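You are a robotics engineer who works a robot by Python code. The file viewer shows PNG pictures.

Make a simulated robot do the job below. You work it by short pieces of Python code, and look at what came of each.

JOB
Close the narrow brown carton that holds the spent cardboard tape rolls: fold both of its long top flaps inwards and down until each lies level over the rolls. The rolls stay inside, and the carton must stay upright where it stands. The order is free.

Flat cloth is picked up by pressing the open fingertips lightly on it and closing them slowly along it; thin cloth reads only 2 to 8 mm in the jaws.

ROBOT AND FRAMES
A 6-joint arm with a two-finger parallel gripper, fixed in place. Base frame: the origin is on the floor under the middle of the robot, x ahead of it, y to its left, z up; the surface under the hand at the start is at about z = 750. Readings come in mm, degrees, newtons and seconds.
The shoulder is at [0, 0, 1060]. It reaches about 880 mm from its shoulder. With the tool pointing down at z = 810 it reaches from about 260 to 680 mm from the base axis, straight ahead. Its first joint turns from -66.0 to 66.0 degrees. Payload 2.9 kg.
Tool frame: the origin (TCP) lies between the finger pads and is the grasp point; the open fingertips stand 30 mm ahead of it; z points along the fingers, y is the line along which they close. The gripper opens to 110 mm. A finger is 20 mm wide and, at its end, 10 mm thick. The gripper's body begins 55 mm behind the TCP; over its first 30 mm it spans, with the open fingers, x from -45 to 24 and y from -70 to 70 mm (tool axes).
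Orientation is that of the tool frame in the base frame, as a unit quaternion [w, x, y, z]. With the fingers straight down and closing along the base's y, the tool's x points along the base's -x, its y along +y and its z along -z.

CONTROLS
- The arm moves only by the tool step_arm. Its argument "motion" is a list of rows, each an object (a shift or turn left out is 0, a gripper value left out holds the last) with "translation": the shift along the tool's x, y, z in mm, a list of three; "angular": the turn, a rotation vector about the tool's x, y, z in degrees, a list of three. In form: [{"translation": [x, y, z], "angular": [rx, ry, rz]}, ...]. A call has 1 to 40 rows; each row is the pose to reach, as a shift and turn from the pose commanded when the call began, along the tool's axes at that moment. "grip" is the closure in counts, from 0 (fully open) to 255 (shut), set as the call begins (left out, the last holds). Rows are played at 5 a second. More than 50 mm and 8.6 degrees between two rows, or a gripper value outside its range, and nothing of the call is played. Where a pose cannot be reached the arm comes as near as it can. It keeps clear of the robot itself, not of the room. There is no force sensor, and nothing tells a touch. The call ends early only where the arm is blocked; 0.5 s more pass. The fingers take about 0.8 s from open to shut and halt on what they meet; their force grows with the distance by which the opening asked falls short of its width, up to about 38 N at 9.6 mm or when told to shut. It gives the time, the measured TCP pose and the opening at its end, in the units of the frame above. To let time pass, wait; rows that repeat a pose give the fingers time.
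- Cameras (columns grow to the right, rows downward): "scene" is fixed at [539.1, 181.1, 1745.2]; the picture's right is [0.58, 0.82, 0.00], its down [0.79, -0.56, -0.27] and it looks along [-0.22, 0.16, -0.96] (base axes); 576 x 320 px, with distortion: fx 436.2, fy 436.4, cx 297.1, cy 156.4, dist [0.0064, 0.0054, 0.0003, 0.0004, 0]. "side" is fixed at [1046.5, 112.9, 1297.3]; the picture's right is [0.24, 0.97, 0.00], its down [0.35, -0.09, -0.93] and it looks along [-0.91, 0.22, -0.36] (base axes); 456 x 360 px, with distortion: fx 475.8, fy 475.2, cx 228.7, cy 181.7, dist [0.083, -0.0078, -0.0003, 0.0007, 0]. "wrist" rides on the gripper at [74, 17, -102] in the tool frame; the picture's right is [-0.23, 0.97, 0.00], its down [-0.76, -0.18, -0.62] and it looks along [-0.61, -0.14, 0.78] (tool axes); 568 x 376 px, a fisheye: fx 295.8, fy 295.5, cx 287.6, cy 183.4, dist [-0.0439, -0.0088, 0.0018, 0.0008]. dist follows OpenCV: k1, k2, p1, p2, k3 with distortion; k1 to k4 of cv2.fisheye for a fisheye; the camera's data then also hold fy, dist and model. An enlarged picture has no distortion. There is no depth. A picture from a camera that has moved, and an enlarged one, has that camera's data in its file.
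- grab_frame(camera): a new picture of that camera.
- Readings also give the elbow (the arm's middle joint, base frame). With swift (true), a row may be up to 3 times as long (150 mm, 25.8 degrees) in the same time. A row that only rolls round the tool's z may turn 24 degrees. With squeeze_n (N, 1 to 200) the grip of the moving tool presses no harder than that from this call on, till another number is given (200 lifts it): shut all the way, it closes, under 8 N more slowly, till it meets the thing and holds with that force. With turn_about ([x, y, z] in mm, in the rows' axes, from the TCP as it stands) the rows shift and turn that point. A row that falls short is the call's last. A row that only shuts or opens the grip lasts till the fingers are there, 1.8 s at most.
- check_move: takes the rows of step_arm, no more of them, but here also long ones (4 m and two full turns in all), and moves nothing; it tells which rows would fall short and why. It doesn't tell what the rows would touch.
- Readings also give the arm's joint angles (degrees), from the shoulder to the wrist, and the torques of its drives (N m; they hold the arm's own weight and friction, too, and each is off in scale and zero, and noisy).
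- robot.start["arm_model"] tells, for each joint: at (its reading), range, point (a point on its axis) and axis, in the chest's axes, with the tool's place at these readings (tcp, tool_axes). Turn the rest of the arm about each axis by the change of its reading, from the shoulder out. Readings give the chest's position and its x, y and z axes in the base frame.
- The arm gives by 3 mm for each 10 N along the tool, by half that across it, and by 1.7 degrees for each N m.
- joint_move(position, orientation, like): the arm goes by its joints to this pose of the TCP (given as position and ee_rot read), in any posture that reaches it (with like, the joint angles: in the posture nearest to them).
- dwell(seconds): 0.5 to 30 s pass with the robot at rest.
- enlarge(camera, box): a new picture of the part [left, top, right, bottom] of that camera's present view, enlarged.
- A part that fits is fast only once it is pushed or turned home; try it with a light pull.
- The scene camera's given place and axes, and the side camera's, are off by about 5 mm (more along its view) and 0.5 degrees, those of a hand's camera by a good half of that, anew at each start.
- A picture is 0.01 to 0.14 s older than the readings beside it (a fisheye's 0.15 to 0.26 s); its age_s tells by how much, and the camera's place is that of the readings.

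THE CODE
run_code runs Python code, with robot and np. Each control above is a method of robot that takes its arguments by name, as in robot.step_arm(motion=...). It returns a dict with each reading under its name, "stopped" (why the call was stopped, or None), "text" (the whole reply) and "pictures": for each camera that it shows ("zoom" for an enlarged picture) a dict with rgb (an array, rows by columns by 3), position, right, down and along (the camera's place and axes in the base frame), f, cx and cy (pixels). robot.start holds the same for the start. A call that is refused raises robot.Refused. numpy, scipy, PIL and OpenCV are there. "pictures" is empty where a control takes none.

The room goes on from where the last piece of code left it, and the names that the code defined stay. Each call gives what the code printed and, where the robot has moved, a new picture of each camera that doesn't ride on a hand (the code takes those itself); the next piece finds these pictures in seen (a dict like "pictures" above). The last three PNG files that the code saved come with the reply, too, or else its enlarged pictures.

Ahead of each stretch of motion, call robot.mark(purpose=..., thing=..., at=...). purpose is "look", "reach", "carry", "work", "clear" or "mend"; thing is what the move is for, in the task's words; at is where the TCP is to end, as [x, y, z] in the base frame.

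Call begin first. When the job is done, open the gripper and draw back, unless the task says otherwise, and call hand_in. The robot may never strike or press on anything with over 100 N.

Request:
begin()

```text
The code runs in /workdir/runs/start0.
clock: 0.0
position: [263.6, 333.1, 1203.3]
ee_rot: [-0.001, 0.0, 1.0, 0.0]
gripper_width: 109.8
joint angles: [-51.5, 12.9, 0.0, 83.5, -0.6, 83.6, 52.1]
joint torques: [-0.1, -10.99, -0.03, -6.5, 0.22, -0.11, 0.02]
elbow: [68.4, 85.5, 1412.7]
chest position: [0.4, 0.8, 1060.9]
chest axes: [[1.0, 0.0, 0.0], [0.0, 1.0, 0.0], [0.0, 0.0, 1.0]]
at 0 s; pictures: scene, side
```

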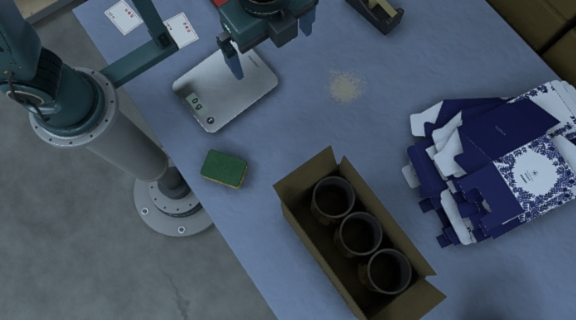

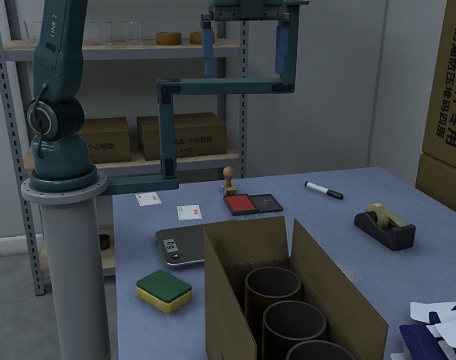

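```python
import json
from PIL import Image
print(robot.start.keys())
print(robot.start['arm_model'])
for k,v in robot.start['pictures'].items():
    print(k,{a:b for a,b in v.items() if a!='rgb'})
r=robot.enlarge(camera='scene',box=[260,130,460,320])
print(r['text'])
z1=r['pictures']['zoom']; print({a:b for a,b in z1.items() if a!='rgb'}, z1['rgb'].shape)
r=robot.enlarge(camera='side',box=[190,200,410,360])
z2=r['pictures']['zoom']; print({a:b for a,b in z2.items() if a!='rgb'}, z2['rgb'].shape)
r=robot.grab_frame(camera='wrist')
w0=r['pictures']['wrist']; print({a:b for a,b in w0.items() if a!='rgb'})
Image.fromarray(z1['rgb']).save('z1.png');Image.fromarray(z2['rgb']).save('z2.png');Image.fromarray(w0['rgb']).save('w0.png')
```

```text
dict_keys(['stopped', 'text', 'clock', 'position', 'ee_rot', 'gripper_width', 'joint angles', 'joint torques', 'elbow', 'chest position', 'chest axes', 'pictures', 'arm_model'])
{'at': [-51.45, 12.92, 0.0, 83.48, -0.64, 83.6, 52.1], 'range': [[-64.0, 64.0], [-84.0, 118.0], [0.0, 0.0], [2.0, 147.0], [-84.0, 84.0], [-115.0, 115.0], [-172.0, 172.0]], 'point': [[0.0, 0.0, -119.0], [0.0, 0.0, 0.0], [15.4, 19.3, 107.4], [68.8, 86.4, 351.4], [227.0, 284.9, 352.2], [264.0, 332.5, 345.4], [264.0, 332.5, 279.4]], 'axis': [[0.0, 0.0, -1.0], [-0.7821, 0.6232, 0.0], [0.0, 0.0, 0.0], [-0.7821, 0.6232, 0.0], [-0.0695, -0.0872, -0.9938], [-0.789, 0.6144, 0.0012], [-0.001, 0.0007, -1.0]], 'slides': [False, False, False, False, False, False, False], 'tcp': [263.8, 332.6, 144.4], 'tool_axes': [[-1.0, 0.0001, 0.001], [0.0001, 1.0, 0.0007], [-0.001, 0.0007, -1.0]]}
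scene {'position': array([ 539.1,  181.1, 1745.2]), 'right': array([0.5783, 0.8158, 0.    ]), 'down': array([ 0.7854, -0.5567, -0.2705]), 'along': array([-0.2207,  0.1564, -0.9627]), 'f': 436.2, 'cx': 297.1, 'cy': 156.4, 'fy': 436.4, 'dist': array([0.0064, 0.0054, 0.0003, 0.0004, 0.    ]), 'model': 'radial', 'age_s': 0.037}
wrist {'position': array([ 190.7,  349.4, 1306.9]), 'right': array([ 2.260e-01,  9.741e-01, -4.000e-04]), 'down': array([ 0.763 , -0.1768,  0.6217]), 'along': array([ 0.6056, -0.1407, -0.7832]), 'f': 295.8, 'cx': 287.6, 'cy': 183.4, 'fy': 295.5, 'dist': array([-0.0439, -0.0088,  0.0018,  0.0008]), 'model': 'fisheye', 'age_s': 0.196}
side {'position': array([1046.5,  112.9, 1297.3]), 'right': array([0.2378, 0.9713, 0.    ]), 'down': array([ 0.3496, -0.0856, -0.933 ]), 'along': array([-0.9062,  0.2219, -0.3599]), 'f': 475.8, 'cx': 228.7, 'cy': 181.7, 'fy': 475.2, 'dist': array([ 0.083 , -0.0078, -0.0003,  0.0007,  0.    ]), 'model': 'radial', 'age_s': 0.045}
1.69 times; it has an f, cx and cy of its own
{'position': array([ 539.1,  181.1, 1745.2]), 'right': array([0.5783, 0.8158, 0.    ]), 'down': array([ 0.7854, -0.5567, -0.2705]), 'along': array([-0.2207,  0.1564, -0.9627]), 'f': 735.8, 'cx': 182.0, 'cy': 44.5, 'age_s': 0.037} (320, 576, 3)
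{'position': array([1046.5,  112.9, 1297.3]), 'right': array([0.2378, 0.9713, 0.    ]), 'down': array([ 0.3496, -0.0856, -0.933 ]), 'along': array([-0.9062,  0.2219, -0.3599]), 'f': 996.5, 'cx': 80.9, 'cy': -17.6, 'age_s': 0.045} (360, 456, 3)
{'position': array([ 190.7,  349.4, 1306.9]), 'right': array([ 2.260e-01,  9.741e-01, -4.000e-04]), 'down': array([ 0.763 , -0.1768,  0.6217]), 'along': array([ 0.6056, -0.1407, -0.7832]), 'f': 295.8, 'cx': 287.6, 'cy': 183.4, 'fy': 295.5, 'dist': array([-0.0439, -0.0088,  0.0018,  0.0008]), 'model': 'fisheye', 'age_s': 0.196}
at 0 s; pictures: z1.png, z2.png, w0.png
```

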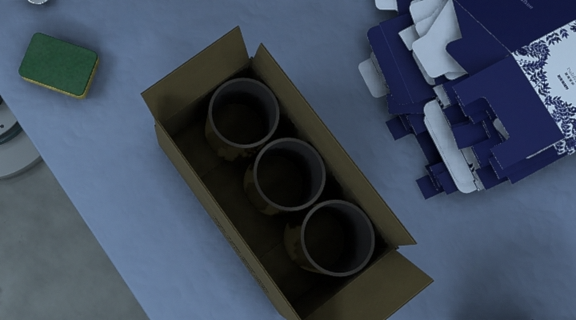

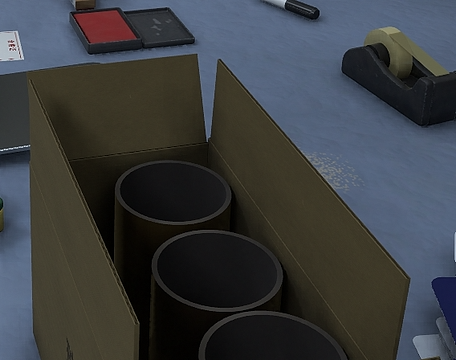

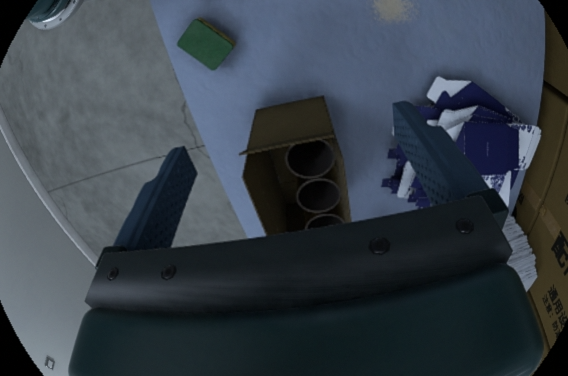

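```python
import cv2
def bright(rgb,g=0.6,s=2):
    a=(255*(rgb/255.)**g).astype(np.uint8)
    return cv2.resize(a,None,fx=s,fy=s,interpolation=cv2.INTER_CUBIC)
def Z(cam,box,name,g=0.55,s=2):
    r=robot.enlarge(camera=cam,box=box)
    z=r['pictures']['zoom']
    Image.fromarray(bright(z['rgb'],g,s)).save(name)
    print(name,r['text'],z['f'],z['cx'],z['cy'])
    return z
zA=Z('scene',[262,135,382,230],'a.png')
zB=Z('scene',[335,235,455,320],'b.png')
zC=Z('side',[195,205,315,300],'c.png')
```

```text
a.png 3.37 times; it has an f, cx and cy of its own 1470.2 204.0 72.0
b.png 3.77 times; it has an f, cx and cy of its own 1644.7 -80.5 -295.8
c.png 3.80 times; it has an f, cx and cy of its own 1808.3 128.4 -88.4
at 0 s; pictures: a.png, b.png, c.png
```

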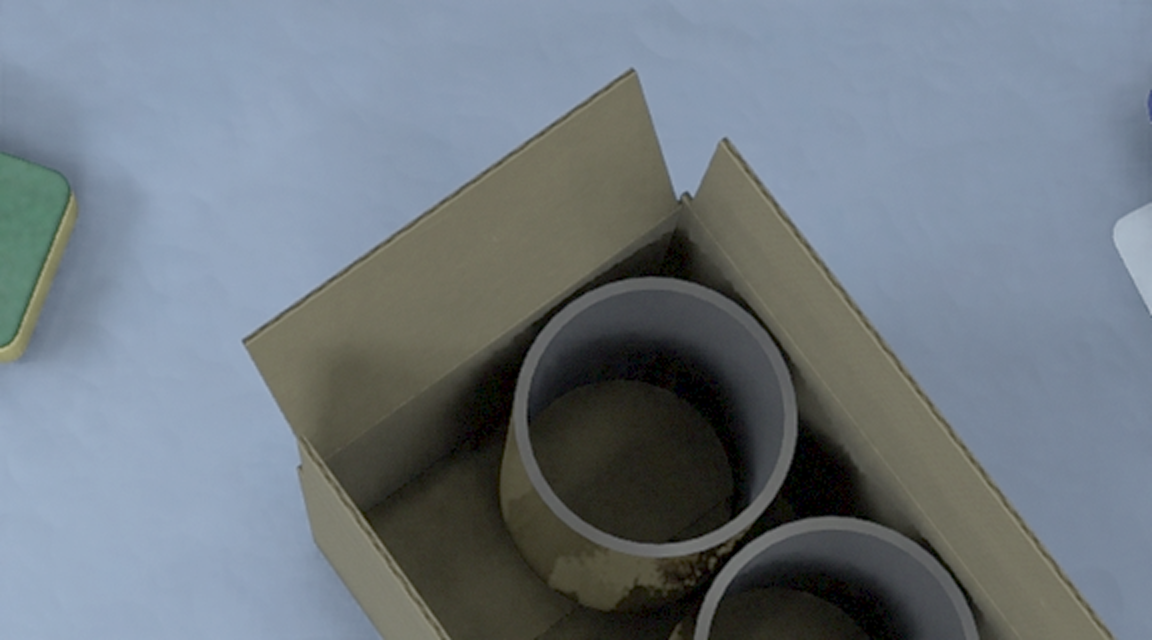

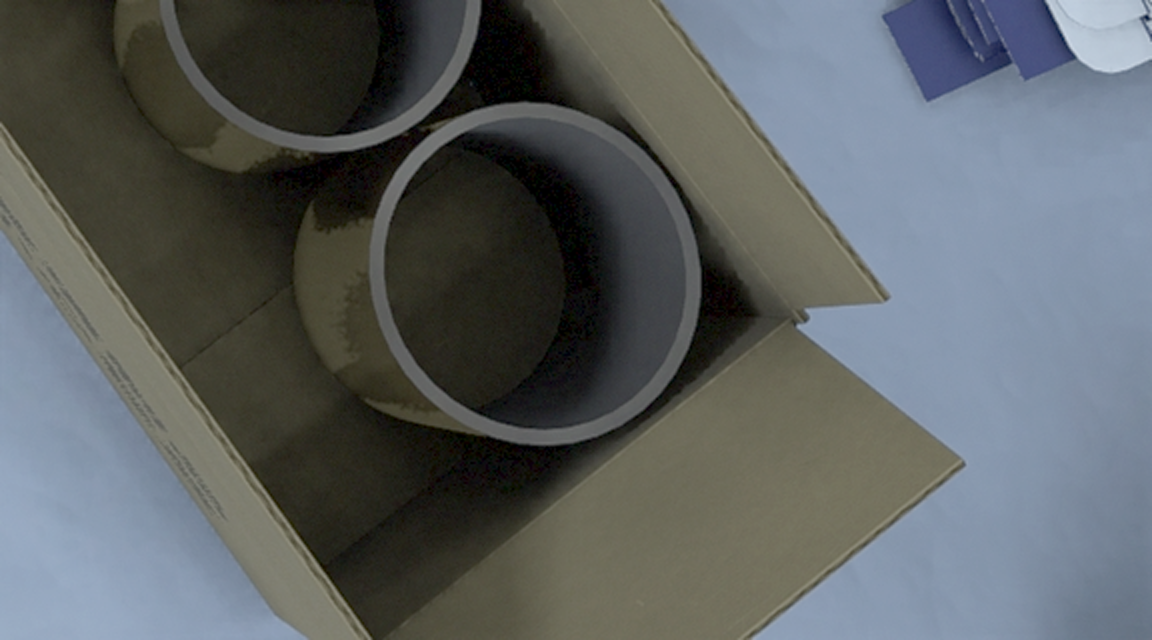

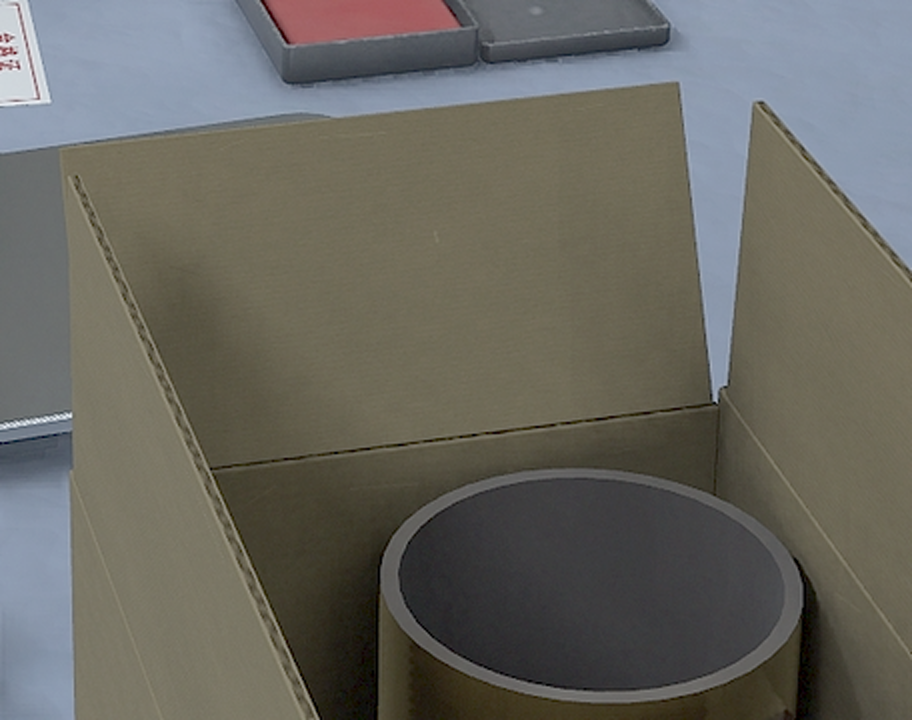

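```python
def ray(c,u,v,s=1):
    u=(u+0.5)/s-0.5; v=(v+0.5)/s-0.5
    x=(u-c['cx'])/c['f']; y=(v-c['cy'])/c.get('fy',c['f'])
    if c.get('model')=='fisheye':
        p=cv2.fisheye.undistortPoints(np.array([[[x,y]]],float),np.eye(3),np.array(c['dist'],float)); x,y=p[0,0]
    elif c.get('model')=='radial':
        p=cv2.undistortPoints(np.array([[[x,y]]],float),np.eye(3),np.array(c['dist'],float)); x,y=p[0,0]
    d=np.array(c['along'])+x*np.array(c['right'])+y*np.array(c['down'])
    return np.array(c['position'],float),d/np.linalg.norm(d)
def tri(*rs):
    A=np.zeros((3,3));b=np.zeros(3)
    for o,d in rs:
        M=np.eye(3)-np.outer(d,d);A+=M;b+=M@o
    p=np.linalg.solve(A,b)
    return p.round(1),[round(float(np.linalg.norm(np.cross(p-o,d))),1) for o,d in rs]
def atz(r,z):
    o,d=r; return (o+d*(z-o[2])/d[2]).round(1)
def proj(c,P,s=1):
    P=np.array(P,float)-c['position']
    x=P@c['right'];y=P@c['down'];z=P@c['along']
    x/=z;y/=z
    if c.get('model')=='fisheye':
        x,y=cv2.fisheye.distortPoints(np.array([[[x,y]]],float),np.eye(3),np.array(c['dist'],float))[0,0]
    elif c.get('model')=='radial':
        x,y=cv2.projectPoints(np.array([[x,y,1.]]),np.zeros(3),np.zeros(3),np.eye(3),np.array(c['dist'],float))[0][0,0]
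    u=c['cx']+c['f']*x; v=c['cy']+c.get('fy',c['f'])*y
    return ((u+.5)*s-.5,(v+.5)*s-.5)
for n,a,c in [('short TL',(244,341),(61,150)),('short TR',(633,69),(679,83)),('short HR',(679,203),(714,404)),('+y top near',(725,139),(758,102)),('+y hinge near',(688,198),(725,388)),('-y top near',(302,437),(74,176)),('-y hinge near',(299,468),(71,472))]:
    print(n,tri(ray(zA,*a,2),ray(zC,*c,2)))
print('+y top far',tri(ray(zB,886,298,2),ray(z2,409,279)))
zD=Z('side',[195,265,315,360],'a.png')
zE=Z('side',[300,265,420,360],'b.png')
zF=Z('scene',[265,170,400,320],'c.png')
```

```text
short TL (array([378.8, 237.1, 963.1]), [2.7, 2.7])
short TR (array([378. , 371.2, 963. ]), [0.6, 0.6])
short HR (array([406.1, 372.5, 899.4]), [1.2, 1.2])
+y top near (array([410.5, 376.9, 972.9]), [1.1, 1.1])
+y hinge near (array([407.1, 374.5, 903.6]), [1.3, 1.3])
-y top near (array([411.1, 234. , 973.2]), [2.9, 2.9])
-y hinge near (array([406.4, 233.1, 902.8]), [3.0, 3.0])
+y top far (array([671.1, 380.6, 966.6]), [0.0, 0.0])
a.png 3.82 times; it has an f, cx and cy of its own 1817.1 128.3 -315.8
b.png 3.82 times; it has an f, cx and cy of its own 1819.1 -266.6 -314.2
c.png 2.14 times; it has an f, cx and cy of its own 932.1 212.3 -29.1
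at 0 s; pictures: a.png, b.png, c.png
```

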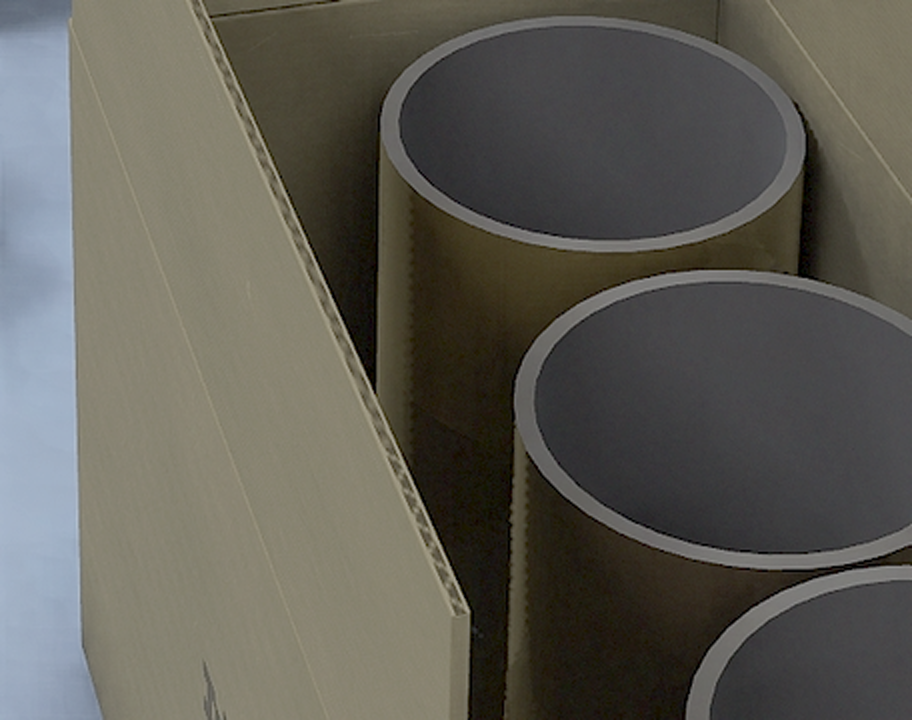

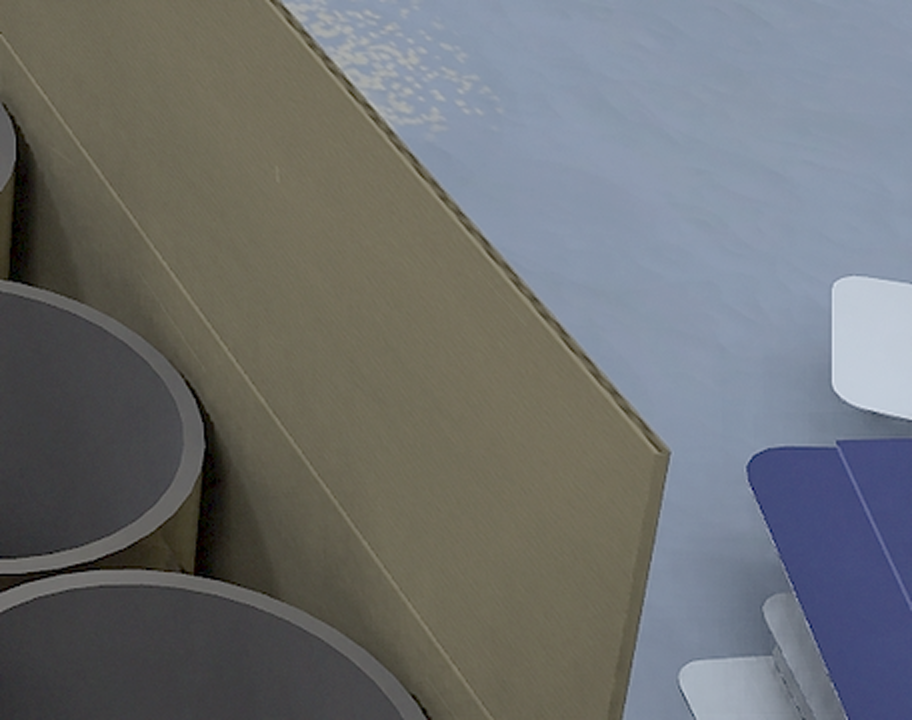

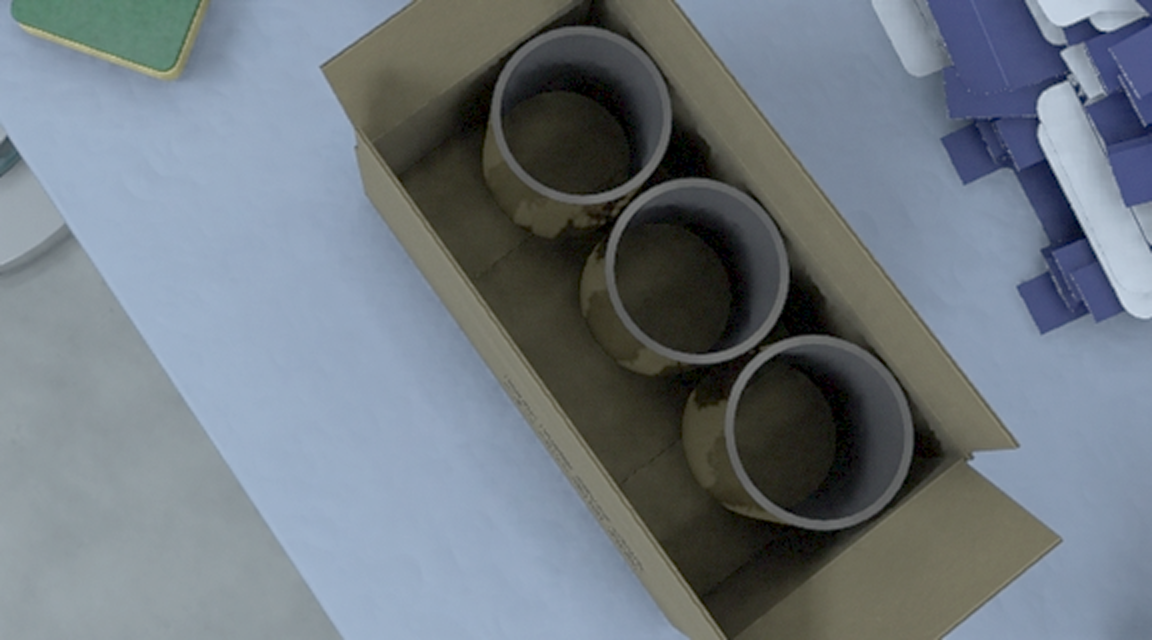

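```python
print('+y top far',tri(ray(zB,886,298,2),ray(zE,661,452,2)))
print('-y top far side ray at z970', atz(ray(zD,460,614,2),970), atz(ray(zD,460,614,2),966))
for n,p in [('+y hinge far',(803,316)),('short hinge far +y',(794,321))]:
    print(n,atz(ray(zB,*p,2),900))
print('far short top',atz(ray(zB,963,463,2),955))
# rolls
def ell(c,pts,z):
    P=np.array([atz(ray(c,*p,2),z)[:2] for p in pts])
    A=np.c_[2*P,np.ones(len(P))];b=(P**2).sum(1)
    s=np.linalg.lstsq(A,b,rcond=None)[0]
    return s[:2].round(1),np.sqrt(s[2]+s[:2]@s[:2]).round(1)
for z in (880,885,890,895,900):
    print(z,ell(zA,[(513,415),(655,277),(797,412),(655,556)],z),ell(zD,[(381,125),(585,16),(806,143),(605,252)],z))
print('bottom corner', atz(ray(zD,82,648,2),750), atz(ray(zA,314,538,2),750), atz(ray(zB,275,612,2),750))
print('wrist')
for n,p in [('short TL',(378.8,237,963)),('short TR',(378,371,963)),('-y top',(411,234,973)),('+y top',(410.5,377,973))]:
    print(n,proj(w0,p))
r=robot.enlarge(camera='wrist',box=[225,80,375,240]); zW=r['pictures']['zoom']; print(r['text'],{a:b for a,b in zW.items() if a!='rgb'})
im=bright(zW['rgb'])
for p in [(378.8,237,963),(378,371,963),(411,234,973),(410.5,377,973),(406,372,900),(406,233,902)]:
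    u,v=proj(zW,p,2); cv2.circle(im,(int(u),int(v)),4,(255,0,0),1)
Image.fromarray(im).save('a.png')
Image.fromarray(bright(robot.grab_frame(camera='side')['pictures']['side']['rgb'],0.7,2)).save('b.png')
Image.fromarray(bright(robot.grab_frame(camera='scene')['pictures']['scene']['rgb'],0.7,2)).save('c.png')
```

```text
+y top far (array([670.9, 380.3, 967.1]), [0.2, 0.2])
-y top far side ray at z970 [674.1 231.8 970. ] [669.6 233.2 966. ]
+y hinge far [673.8 378.2 900. ]
short hinge far +y [673.4 375.6 900. ]
far short top [711.2 374.4 955. ]
880 (array([451.5, 333.3]), np.float64(42.2)) (array([436.1, 333.8]), np.float64(43.9))
885 (array([452. , 332.4]), np.float64(41.9)) (array([443.4, 331.2]), np.float64(43.3))
890 (array([452.5, 331.5]), np.float64(41.7)) (array([450.7, 328.6]), np.float64(42.8))
895 (array([453. , 330.6]), np.float64(41.5)) (array([458.1, 325.9]), np.float64(42.3))
900 (array([453.5, 329.7]), np.float64(41.2)) (array([465.4, 323.3]), np.float64(41.8))
bottom corner [414.6 228.2 750. ] [405.4 236.6 750. ] [673.3 238.1 750. ]
wrist
short TL (np.float64(238.85683662699384), np.float64(146.6760869388726))
short TR (np.float64(335.87574632288323), np.float64(126.66533192367152))
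-y top (np.float64(243.0649010010757), np.float64(169.80591792731153))
+y top (np.float64(344.56318239179257), np.float64(150.1903202608895))
3.30 times; it has an f, cx and cy of its own {'position': array([ 190.7,  349.4, 1306.9]), 'right': array([ 2.260e-01,  9.741e-01, -4.000e-04]), 'down': array([ 0.763 , -0.1768,  0.6217]), 'along': array([ 0.6056, -0.1407, -0.7832]), 'f': 976.1, 'cx': 237.3, 'cy': 371.6, 'age_s': 0.196}
at 0 s; pictures: a.png, b.png, c.png
```

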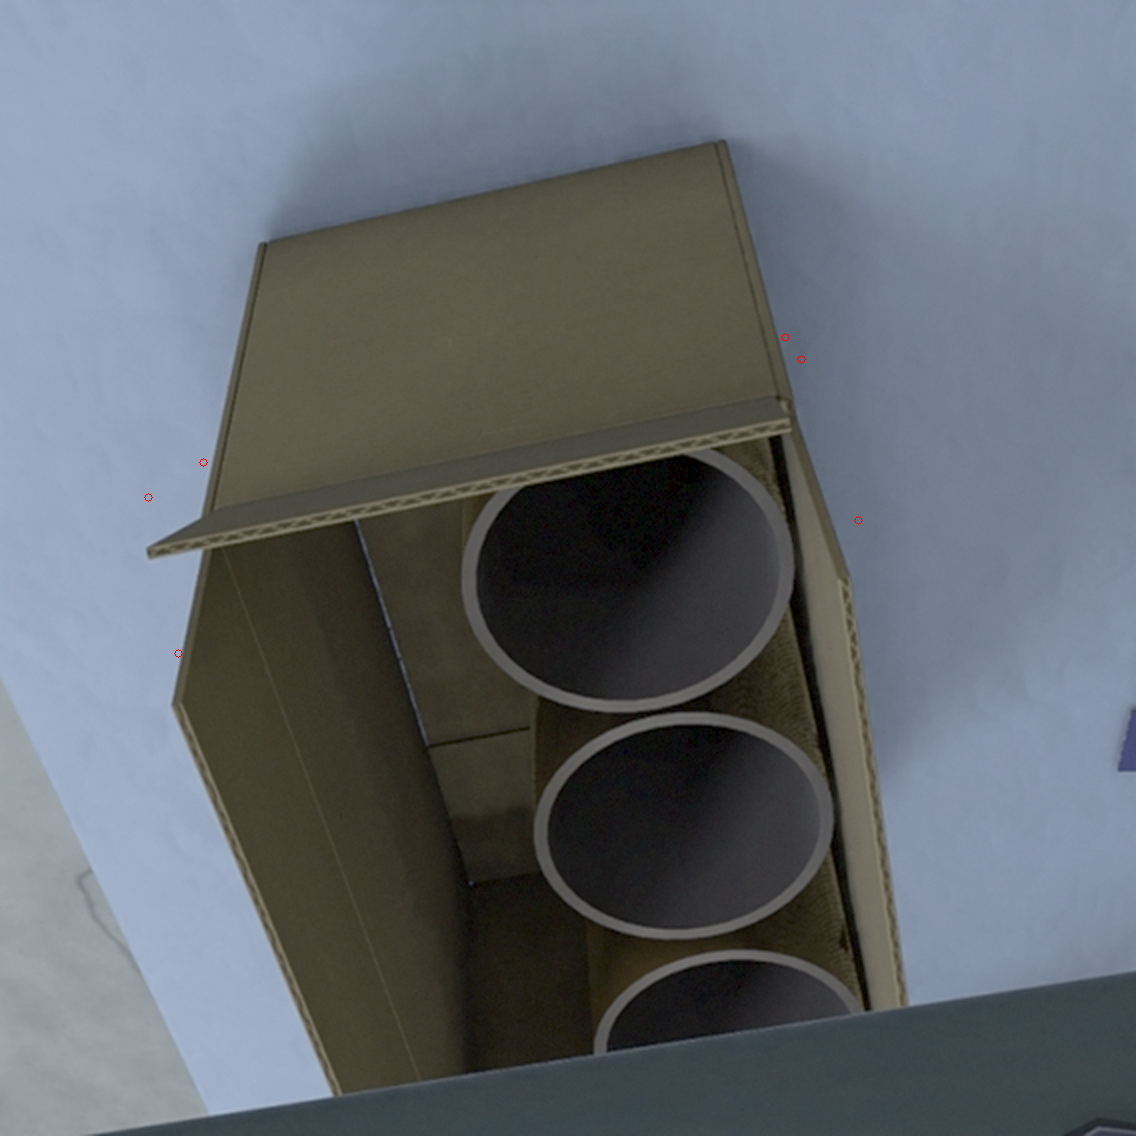

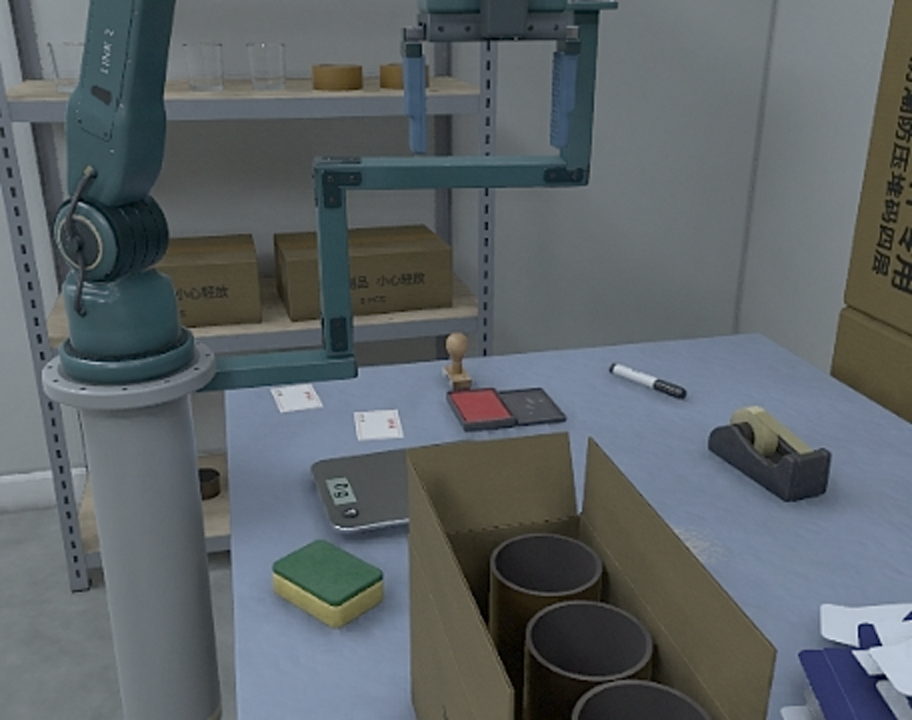

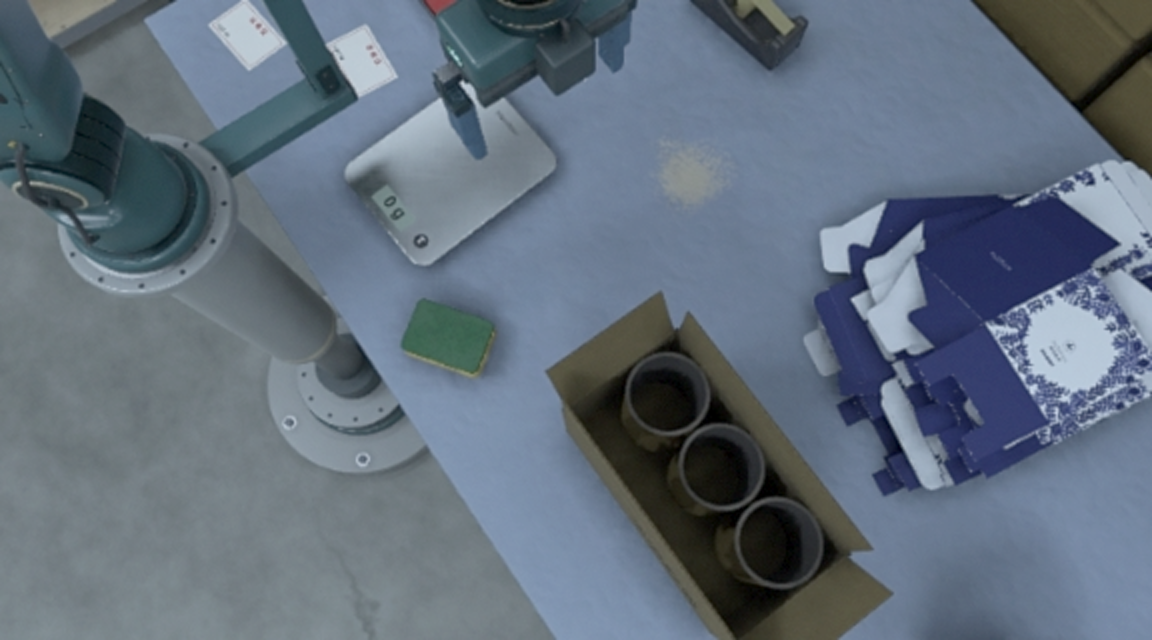

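```python
zG=Z('side',[192,0,312,95],'a.png',0.7)
zH=Z('scene',[205,0,335,85],'b.png',0.7)
tcp=np.array(robot.start['position'])
for c,n in ((zG,'a.png'),(zH,'b.png')):
    im=np.array(Image.open(n))
    for sy in (-1,1):
        for dx in (-10,10):
            for dy in (55,65):
                u,v=proj(c,tcp+[dx,sy*dy,-30],2); cv2.circle(im,(int(u),int(v)),2,(255,0,0),-1)
    Image.fromarray(im).save(n)
im=bright(w0['rgb'],0.7,2)
for sy in (-1,1):
    for dx in (-10,10):
        for dy in (55,65):
            u,v=proj(w0,tcp+[dx,sy*dy,-30],2); cv2.circle(im,(int(u),int(v)),2,(255,0,0),-1)
Image.fromarray(im).save('c.png')
```

```text
a.png 3.82 times; it has an f, cx and cy of its own 1817.1 139.6 687.8
b.png 3.77 times; it has an f, cx and cy of its own 1643.1 390.1 588.6
at 0 s; pictures: a.png, b.png, c.png
```

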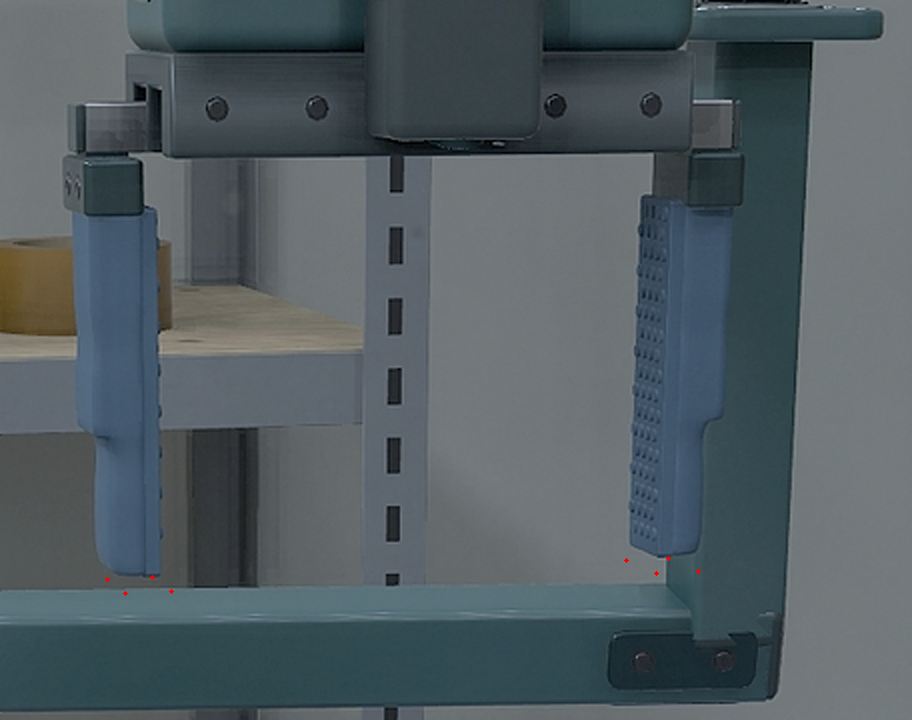

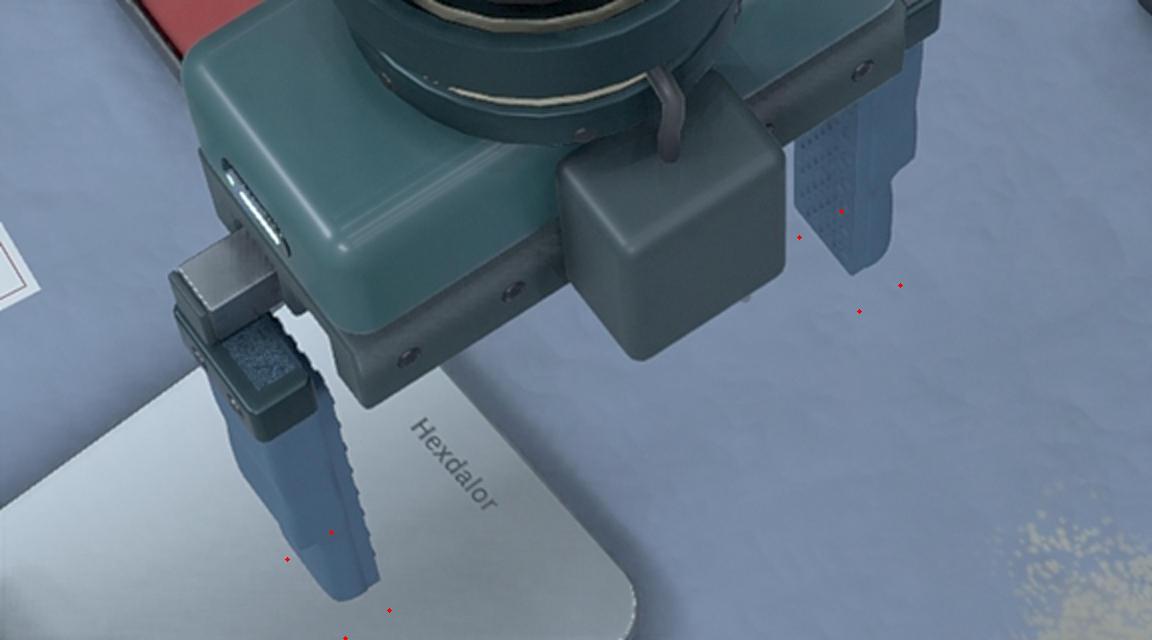

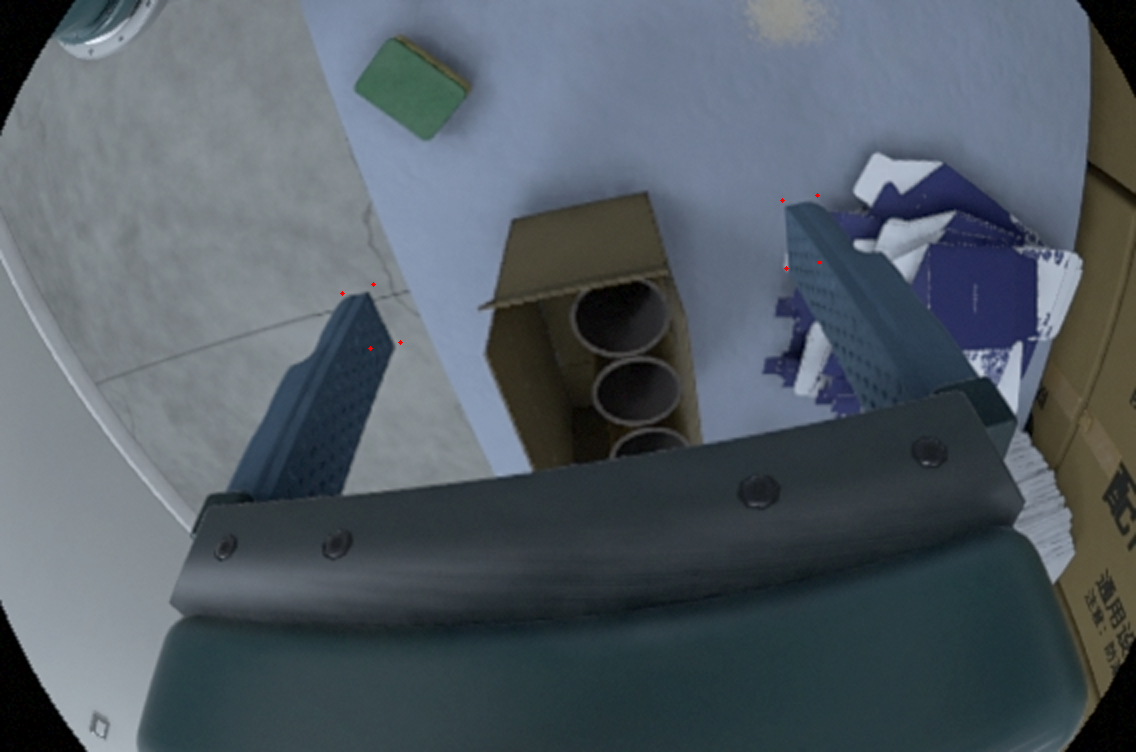

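```python
from scipy.optimize import least_squares
from scipy.spatial.transform import Rotation as Rot
def corr(c,d):
    c=dict(c); R=Rot.from_rotvec(np.radians(d[3:])).as_matrix()
    c['position']=np.array(c['position'])+d[:3]
    for k in ('right','down','along'): c[k]=R@np.array(c[k])
    return c
obs={ # name: list of (camkey, pic, (u,v), scale)
 'sTL':[('sc',zA,(245,340),2),('sd',zC,(61,149),2),('w',zW,(150,552),2)],
 'sTR':[('sc',zA,(633,70),2),('sd',zC,(679,83),2),('w',zW,(789,425),2)],
 'sHR':[('sc',zA,(679,203),2),('sd',zC,(714,404),2)],
 'pTn':[('sc',zA,(725,139),2),('sd',zC,(758,102),2),('w',zW,(845,580),2)],
 'pHn':[('sc',zA,(688,198),2),('sd',zC,(725,388),2)],
 'mTn':[('sc',zA,(302,437),2),('sd',zC,(74,176),2),('w',zW,(178,706),2)],
 'mHn':[('sc',zA,(299,468),2),('sd',zC,(71,472),2)],
 'pTf':[('sc',zB,(886,298),2),('sd',zE,(661,452),2)],
 'mB':[('sc',zA,(314,538),2),('sd',zD,(82,648),2),('w',zW,(260,243),2)],
 'f1':[('sd',zG,(160,575),2),('sc',zH,(380,579),2),('w',w0,(394,347),2)],
 'f2':[('sd',zG,(660,556),2),('sc',zH,(852,274),2),('w',w0,(790,264),2)],
 'f3':[('sd',zG,(630,543),2),('sc',zH,(795,205),2),('w',w0,(785,207),2)],
 'f4':[('w',w0,(367,293),2)],
}
names=[n for n in obs if n[0]!='f']
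P0=np.array([tri(*[ray(p,*uv,s) for k,p,uv,s in obs[n]])[0] for n in names])
def unpack(x):
    D={'sc':x[0:6],'sd':x[6:12],'w':x[12:18]}
    hw,L=x[18:20]
    P={n:x[20+3*i:23+3*i] for i,n in enumerate(names)}
    P['f1']=tcp+[hw,-55,-L];P['f2']=tcp+[hw,55,-L];P['f3']=tcp+[-hw,55,-L];P['f4']=tcp+[-hw,-55,-L]
    return D,P
def res(x):
    D,P=unpack(x); r=[]
    for n in obs:
        for k,p,uv,s in obs[n]:
            r+=list((np.array(proj(corr(p,D[k]),P[n],s))-uv)/2.5)
    for k,(a,b) in {'sc':(4,.4),'sd':(4,.4),'w':(2,.25)}.items():
        r+=list(D[k][:3]/a)+list(D[k][3:]/b)
    r+=[(x[18]-9.5)/1,(x[19]-30)/1,(P['mB'][2]-750)/3,(P['pTn'][2]-P['pTf'][2])/0.7,(P['pTn'][2]-P['mTn'][2])/0.7,(P['sTL'][2]-P['sTR'][2])/0.7]
    return np.array(r)
sol=least_squares(res,np.r_[np.zeros(18),9.5,30,P0.ravel()])
D,P=unpack(sol.x)
print(np.sqrt((sol.fun**2).mean()),sol.x[18:20])
for k in D: print(k,D[k].round(2))
for n in P: print(n,P[n].round(1))
print('mTf',atz(ray(corr(zD,D['sd']),460,614,2),P['mTn'][2]))
print('pHf',atz(ray(corr(zB,D['sc']),803,316,2),P['pHn'][2]))
print('mBf',atz(ray(corr(zB,D['sc']),275,612,2),P['mB'][2]))
print('pBn',atz(ray(corr(zW,D['w']),725,141,2),P['mB'][2]))
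for z in (885,890,895,900):
    print(z,ell(corr(zA,D['sc']),[(513,415),(655,277),(797,412),(655,556)],z),ell(corr(zD,D['sd']),[(381,125),(585,16),(806,143),(605,252)],z),ell(corr(zW,D['w']),[(462,580),(620,713),(795,565),(705,452)],z))
print('bracket',tri(ray(robot.start['pictures']['side'],355,368,2),ray(robot.start['pictures']['scene'],355,95,2)))
```

```text
0.6159750422039663 [ 9.23523039 29.62397656]
sc [-0.34 -0.24  1.88 -0.35 -0.52 -0.27]
sd [-10.22   5.17  -3.24   0.04  -0.14   0.13]
w [ 1.14  0.53 -2.53  0.01  0.16 -0.18]
sTL [386.9 235.4 967.6]
sTR [387.4 366.5 967.9]
sHR [415.8 367.3 906.8]
pTn [419.1 372.2 977.6]
pHn [416.7 369.3 910.9]
mTn [418.9 232.  977.5]
mHn [415.3 230.7 909.6]
pTf [677.2 373.  977.5]
mB [414.7 230.7 753.1]
f1 [ 272.8  278.1 1173.7]
f2 [ 272.8  388.1 1173.7]
f3 [ 254.4  388.1 1173.7]
f4 [ 254.4  278.1 1173.7]
mTf [677.6 232.2 977.5]
pHf [680.4 370.1 910.9]
mBf [682.1 231.1 753.1]
pBn [415.7 371.1 753.1]
885 (array([460.1, 327.3]), np.float64(42.0)) (array([440.5, 332.9]), np.float64(42.8)) (array([471.8, 324.1]), np.float64(42.3))
890 (array([460.6, 326.4]), np.float64(41.7)) (array([447.7, 330.3]), np.float64(42.3)) (array([468.5, 324.4]), np.float64(41.8))
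895 (array([461. , 325.6]), np.float64(41.5)) (array([455. , 327.6]), np.float64(41.7)) (array([465.1, 324.7]), np.float64(41.3))
900 (array([461.5, 324.7]), np.float64(41.2)) (array([462.3, 325. ]), np.float64(41.2)) (array([461.8, 325. ]), np.float64(40.8))
bracket (array([-17. , 248.2, 881.2]), [2.0, 2.0])
at 0 s; pictures: none, as the robot has not moved
```

```python
from scipy.spatial.transform import Slerp
R0=np.array([[-1,0,0],[0,1,0],[0,0,-1.]])
def Rlean(a): # a>0: fingers point towards +y
    return Rot.from_rotvec([np.radians(a),0,0]).as_matrix()@R0
def q2R(q): return Rot.from_quat([q[1],q[2],q[3],q[0]]).as_matrix()
cmd={'p':np.array(robot.start['position'],float),'R':q2R(robot.start['ee_rot'])}
def rows(poses):
    out=[]
    for p,R in poses:
        out.append({'translation':[float(v) for v in cmd['R'].T@(np.array(p)-cmd['p'])],
                    'angular':[float(v) for v in np.degrees(Rot.from_matrix(cmd['R'].T@R).as_rotvec())]})
    return out
def go(poses,**kw):
    r=robot.step_arm(motion=rows(poses),**kw)
    cmd['p']=np.array(poses[-1][0],float);cmd['R']=poses[-1][1]
    print(r['text'])
    print('cmd',cmd['p'].round(1),'err',(np.array(r['position'])-cmd['p']).round(1),np.degrees(Rot.from_matrix(q2R(r['ee_rot'])@cmd['R'].T).as_rotvec()).round(2))
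    return r
def edge_pose(x,y,z,a,side):
    # pose with the fingertip's leading (inner) edge at x,y,z; side=+1 left flap, -1 right flap
    R=Rlean(a); return (np.array([x,y,z],float)-R@np.array([0,-side*9.,29.]),R)
def bez(pts,t):
    pts=[np.array(p,float) for p in pts]
    while len(pts)>1: pts=[(1-t)*a+t*b for a,b in zip(pts,pts[1:])]
    return pts[0]
def curve(ctrl,R1,n,Ra=None):
    Ra=cmd['R'] if Ra is None else Ra
    sl=Slerp([0,1],Rot.from_matrix([Ra,R1])); out=[]
    for i in range(1,n+1):
        t=i/n; s=t*t*(3-2*t)
        out.append((bez(ctrl,s),sl(s).as_matrix()))
    return out
XC=548
ph,Rh=edge_pose(XC,386,998,15,1)
path=curve([cmd['p'],[430,365,1170],ph+[-15,0,60],ph],Rh,14)
print(np.round([np.linalg.norm(b[0]-a[0]) for a,b in zip(path,path[1:])]))
c=robot.check_move(motion=rows(path+[edge_pose(XC,383,966,15,1),edge_pose(XC,335,950,8,1),edge_pose(XC,312,903,2,1)])); print(c['text'])
```

```text
[21. 31. 37. 41. 41. 40. 36. 30. 25. 19. 13.  8.  3.]
would fall short: row 7, 8, 9, 10, 11, 12, 13, 14 (row 7: the arm can't take that pose from this posture; short by 16.0 mm and 1.0 degrees; another posture of the arm reaches the last pose)
at 0 s; pictures: scene, side
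```

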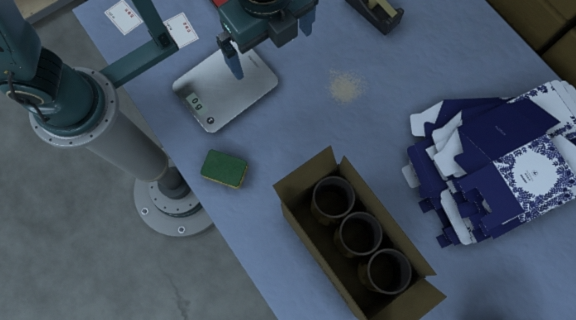

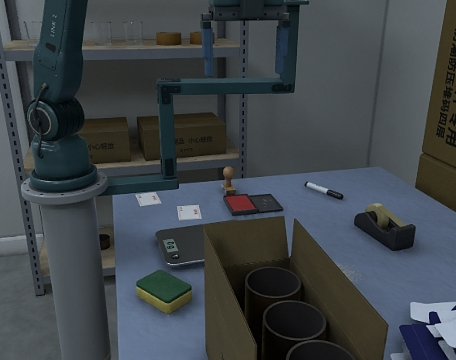

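```python
am=robot.start['arm_model']; chest=np.array(robot.start['chest position'])
def fk(q):
    p=np.array(am['tcp'],float);R=np.array(am['tool_axes']).T
    for i in range(6,-1,-1):
        ax=np.array(am['axis'][i]); 
        if np.linalg.norm(ax)<.5: continue
        Q=Rot.from_rotvec(ax/np.linalg.norm(ax)*np.radians(q[i]-am['at'][i])).as_matrix()
        o=np.array(am['point'][i]); p=o+Q@(p-o); R=Q@R
    return p+[0,0,1060],R
idx=[0,1,3,4,5,6]
rg=np.array(am['range'])[idx]
def ik(p,R,q0=None):
    q0=np.array(am['at'] if q0 is None else q0,float)
    def f(x):
        q=q0.copy();q[idx]=x;a,B=fk(q)
        return np.r_[a-p,5*np.degrees(Rot.from_matrix(B@R.T).as_rotvec())]
    s=least_squares(f,np.clip(q0[idx],rg[:,0]+.01,rg[:,1]-.01),bounds=(rg[:,0],rg[:,1]))
    q=q0.copy();q[idx]=s.x
    return q,np.linalg.norm(s.fun)
def show(path,q=None):
    for p,R in path:
        q,e=ik(p,R,q); print(np.round(p),q.round(0),round(e,1))
show(path+[edge_pose(XC,383,966,15,1),edge_pose(XC,335,950,8,1),edge_pose(XC,312,903,2,1)])
```

```text
[ 271.  334. 1202.] [-51.  14.   0.  83.  -2.  83.  53.] 0.0
[ 291.  338. 1197.] [-48.  16.   0.  80.  -5.  83.  53.] 0.0
[ 320.  344. 1190.] [-45.  20.   0.  76. -10.  82.  55.] 0.0
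[ 355.  351. 1178.] [-42.  25.   0.  71. -17.  82.  58.] 0.0
[ 392.  358. 1164.] [-38.  31.   0.  64. -25.  82.  63.] 0.0
[ 429.  365. 1146.] [-35.  38.   0.  55. -38.  82.  73.] 0.0
[ 463.  372. 1126.] [-32.  45.   0.  46. -48.  82.  81.] 3.5
[ 491.  378. 1105.] [-31.  50.   0.  41. -48.  80.  79.] 7.5
[ 513.  382. 1085.] [-30.  54.   0.  38. -48.  78.  78.] 10.4
[ 529.  385. 1066.] [-29.  57.   0.  35. -48.  77.  77.] 11.7
[ 539.  386. 1050.] [-28.  59.   0.  33. -49.  75.  77.] 11.6
[ 545.  387. 1038.] [-28.  61.   0.  32. -49.  74.  77.] 10.5
[ 547.  387. 1031.] [-28.  62.   0.  31. -50.  73.  77.] 9.4
[ 548.  387. 1028.] [-27.  62.   0.  31. -50.  73.  77.] 8.9
[548. 384. 996.] [-27.  65.   0.  31. -47.  72.  74.] 0.0
[548. 340. 980.] [-28.  57.   0.  48. -21.  70.  47.] 0.0
[548. 320. 932.] [-29.  59.   0.  53.  -4.  67.  33.] 0.0
at 0 s; pictures: none, as the robot has not moved
```

```python
def Rrad(a,az=34):
    ax=np.array([np.sin(np.radians(az)),-np.cos(np.radians(az)),0])
    return Rot.from_rotvec(ax*np.radians(a)).as_matrix()@R0
print(Rrad(14)[:,2])
def corner_pose(y,z,a,side,x=540):
    R=Rrad(a); return (np.array([x,y,z],float)-R@np.array([8,-side*9.,29.]),R)
ph,Rh=corner_pose(385,996,15,1)
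path=curve([cmd['p'],[420,360,1160],ph+[-20,0,55],ph],Rh,14)
test=path+[corner_pose(382,966,15,1),corner_pose(335,950,8,1),corner_pose(312,903,0,1),corner_pose(300,960,0,1),corner_pose(230,995,0,-1),corner_pose(218,966,0,-1),corner_pose(290,903,0,-1)]
show(test)
print(robot.check_move(motion=rows(test))['text'])
```

```text
[ 0.20056234  0.13528101 -0.97029573]
[ 270.  334. 1201.] [-51.  14.   0.  83.  -0.  83.  51.] 0.0
[ 289.  338. 1196.] [-50.  16.   0.  81.   1.  82.  49.] 0.0
[ 317.  343. 1187.] [-48.  19.   0.  78.   2.  81.  45.] 0.0
[ 350.  349. 1174.] [-46.  23.   0.  74.   3.  80.  43.] 0.0
[ 386.  357. 1158.] [-43.  28.   0.  70.   3.  78.  40.] 0.0
[ 421.  364. 1140.] [-41.  33.   0.  65.   3.  76.  38.] 0.0
[ 454.  371. 1120.] [-40.  38.   0.  60.   3.  75.  37.] 0.0
[ 482.  378. 1099.] [-39.  42.   0.  56.   2.  73.  36.] 0.0
[ 504.  383. 1080.] [-38.  46.   0.  53.   2.  71.  36.] 0.0
[ 520.  386. 1062.] [-37.  48.   0.  52.   2.  68.  35.] 0.0
[ 531.  388. 1047.] [-36.  50.   0.  51.   1.  66.  35.] 0.0
[ 537.  389. 1036.] [-36.  51.   0.  52.   1.  63.  35.] 0.0
[ 541.  390. 1029.] [-36.  51.   0.  52.   1.  62.  35.] 0.0
[ 541.  390. 1027.] [-36.  51.   0.  53.   1.  61.  35.] 0.0
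[541. 387. 997.] [-36.  52.   0.  56.   1.  57.  35.] 0.0
[545. 342. 980.] [-32.  53.   0.  57.  -1.  62.  33.] 0.0
[548. 321. 932.] [-30.  60.   0.  51.  -0.  69.  30.] 0.0
[548. 309. 989.] [-29.  56.   0.  49.  -0.  75.  29.] 0.0
[ 548.  221. 1024.] [-22.  46.   0.  62.  -0.  72.  22.] 0.0
[548. 209. 995.] [-21.  47.   0.  66.  -0.  67.  21.] 0.0
[548. 281. 932.] [-27.  56.   0.  59.   0.  65.  27.] 0.0
every row is in reach
at 0 s; pictures: scene, side
```

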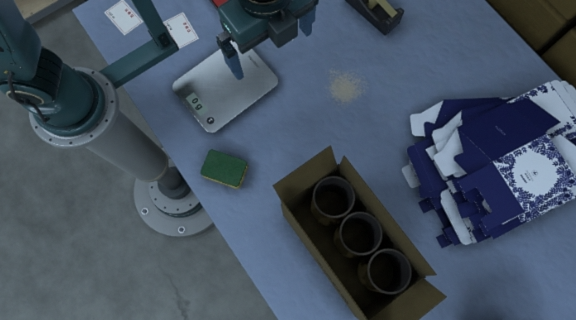

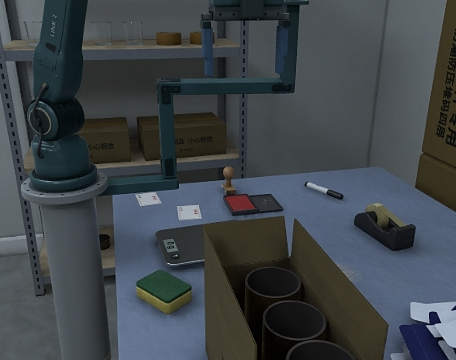

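```python
robot.mark(purpose='reach',thing='left long top flap of the carton',at=[float(v) for v in ph])
r=go(path,grip=255)
w1=robot.grab_frame(camera='wrist')['pictures']['wrist']
Image.fromarray(bright(w1['rgb'],0.6,2)).save('c.png')
zS=Z('side',[240,170,420,330],'a.png',0.6)
```

```text
clock: 3.2
position: [542.3, 389.3, 1028.4]
ee_rot: [0.11, 0.0, 0.991, 0.073]
gripper_width: 0.1
joint angles: [-35.9, 51.0, 0.0, 52.8, 1.0, 61.0, 34.9]
joint torques: [0.06, -19.12, -0.17, -6.28, 0.08, -0.49, 0.06]
elbow: [247.3, 179.8, 1268.4]
joints allow a turn about the tool's z of: [130.0, -200.0]
chest position: [0.4, 0.8, 1060.9]
chest axes: [[1.0, 0.0, 0.0], [0.0, 1.0, 0.0], [0.0, 0.0, 1.0]]
cmd [ 541.4  389.6 1027. ] err [ 0.9 -0.3  1.4] [ 0.   -0.21 -0.01]
a.png 2.26 times; it has an f, cx and cy of its own 1075.5 2.0 26.5
at 3 s; pictures: scene, side, c.png, a.png
```

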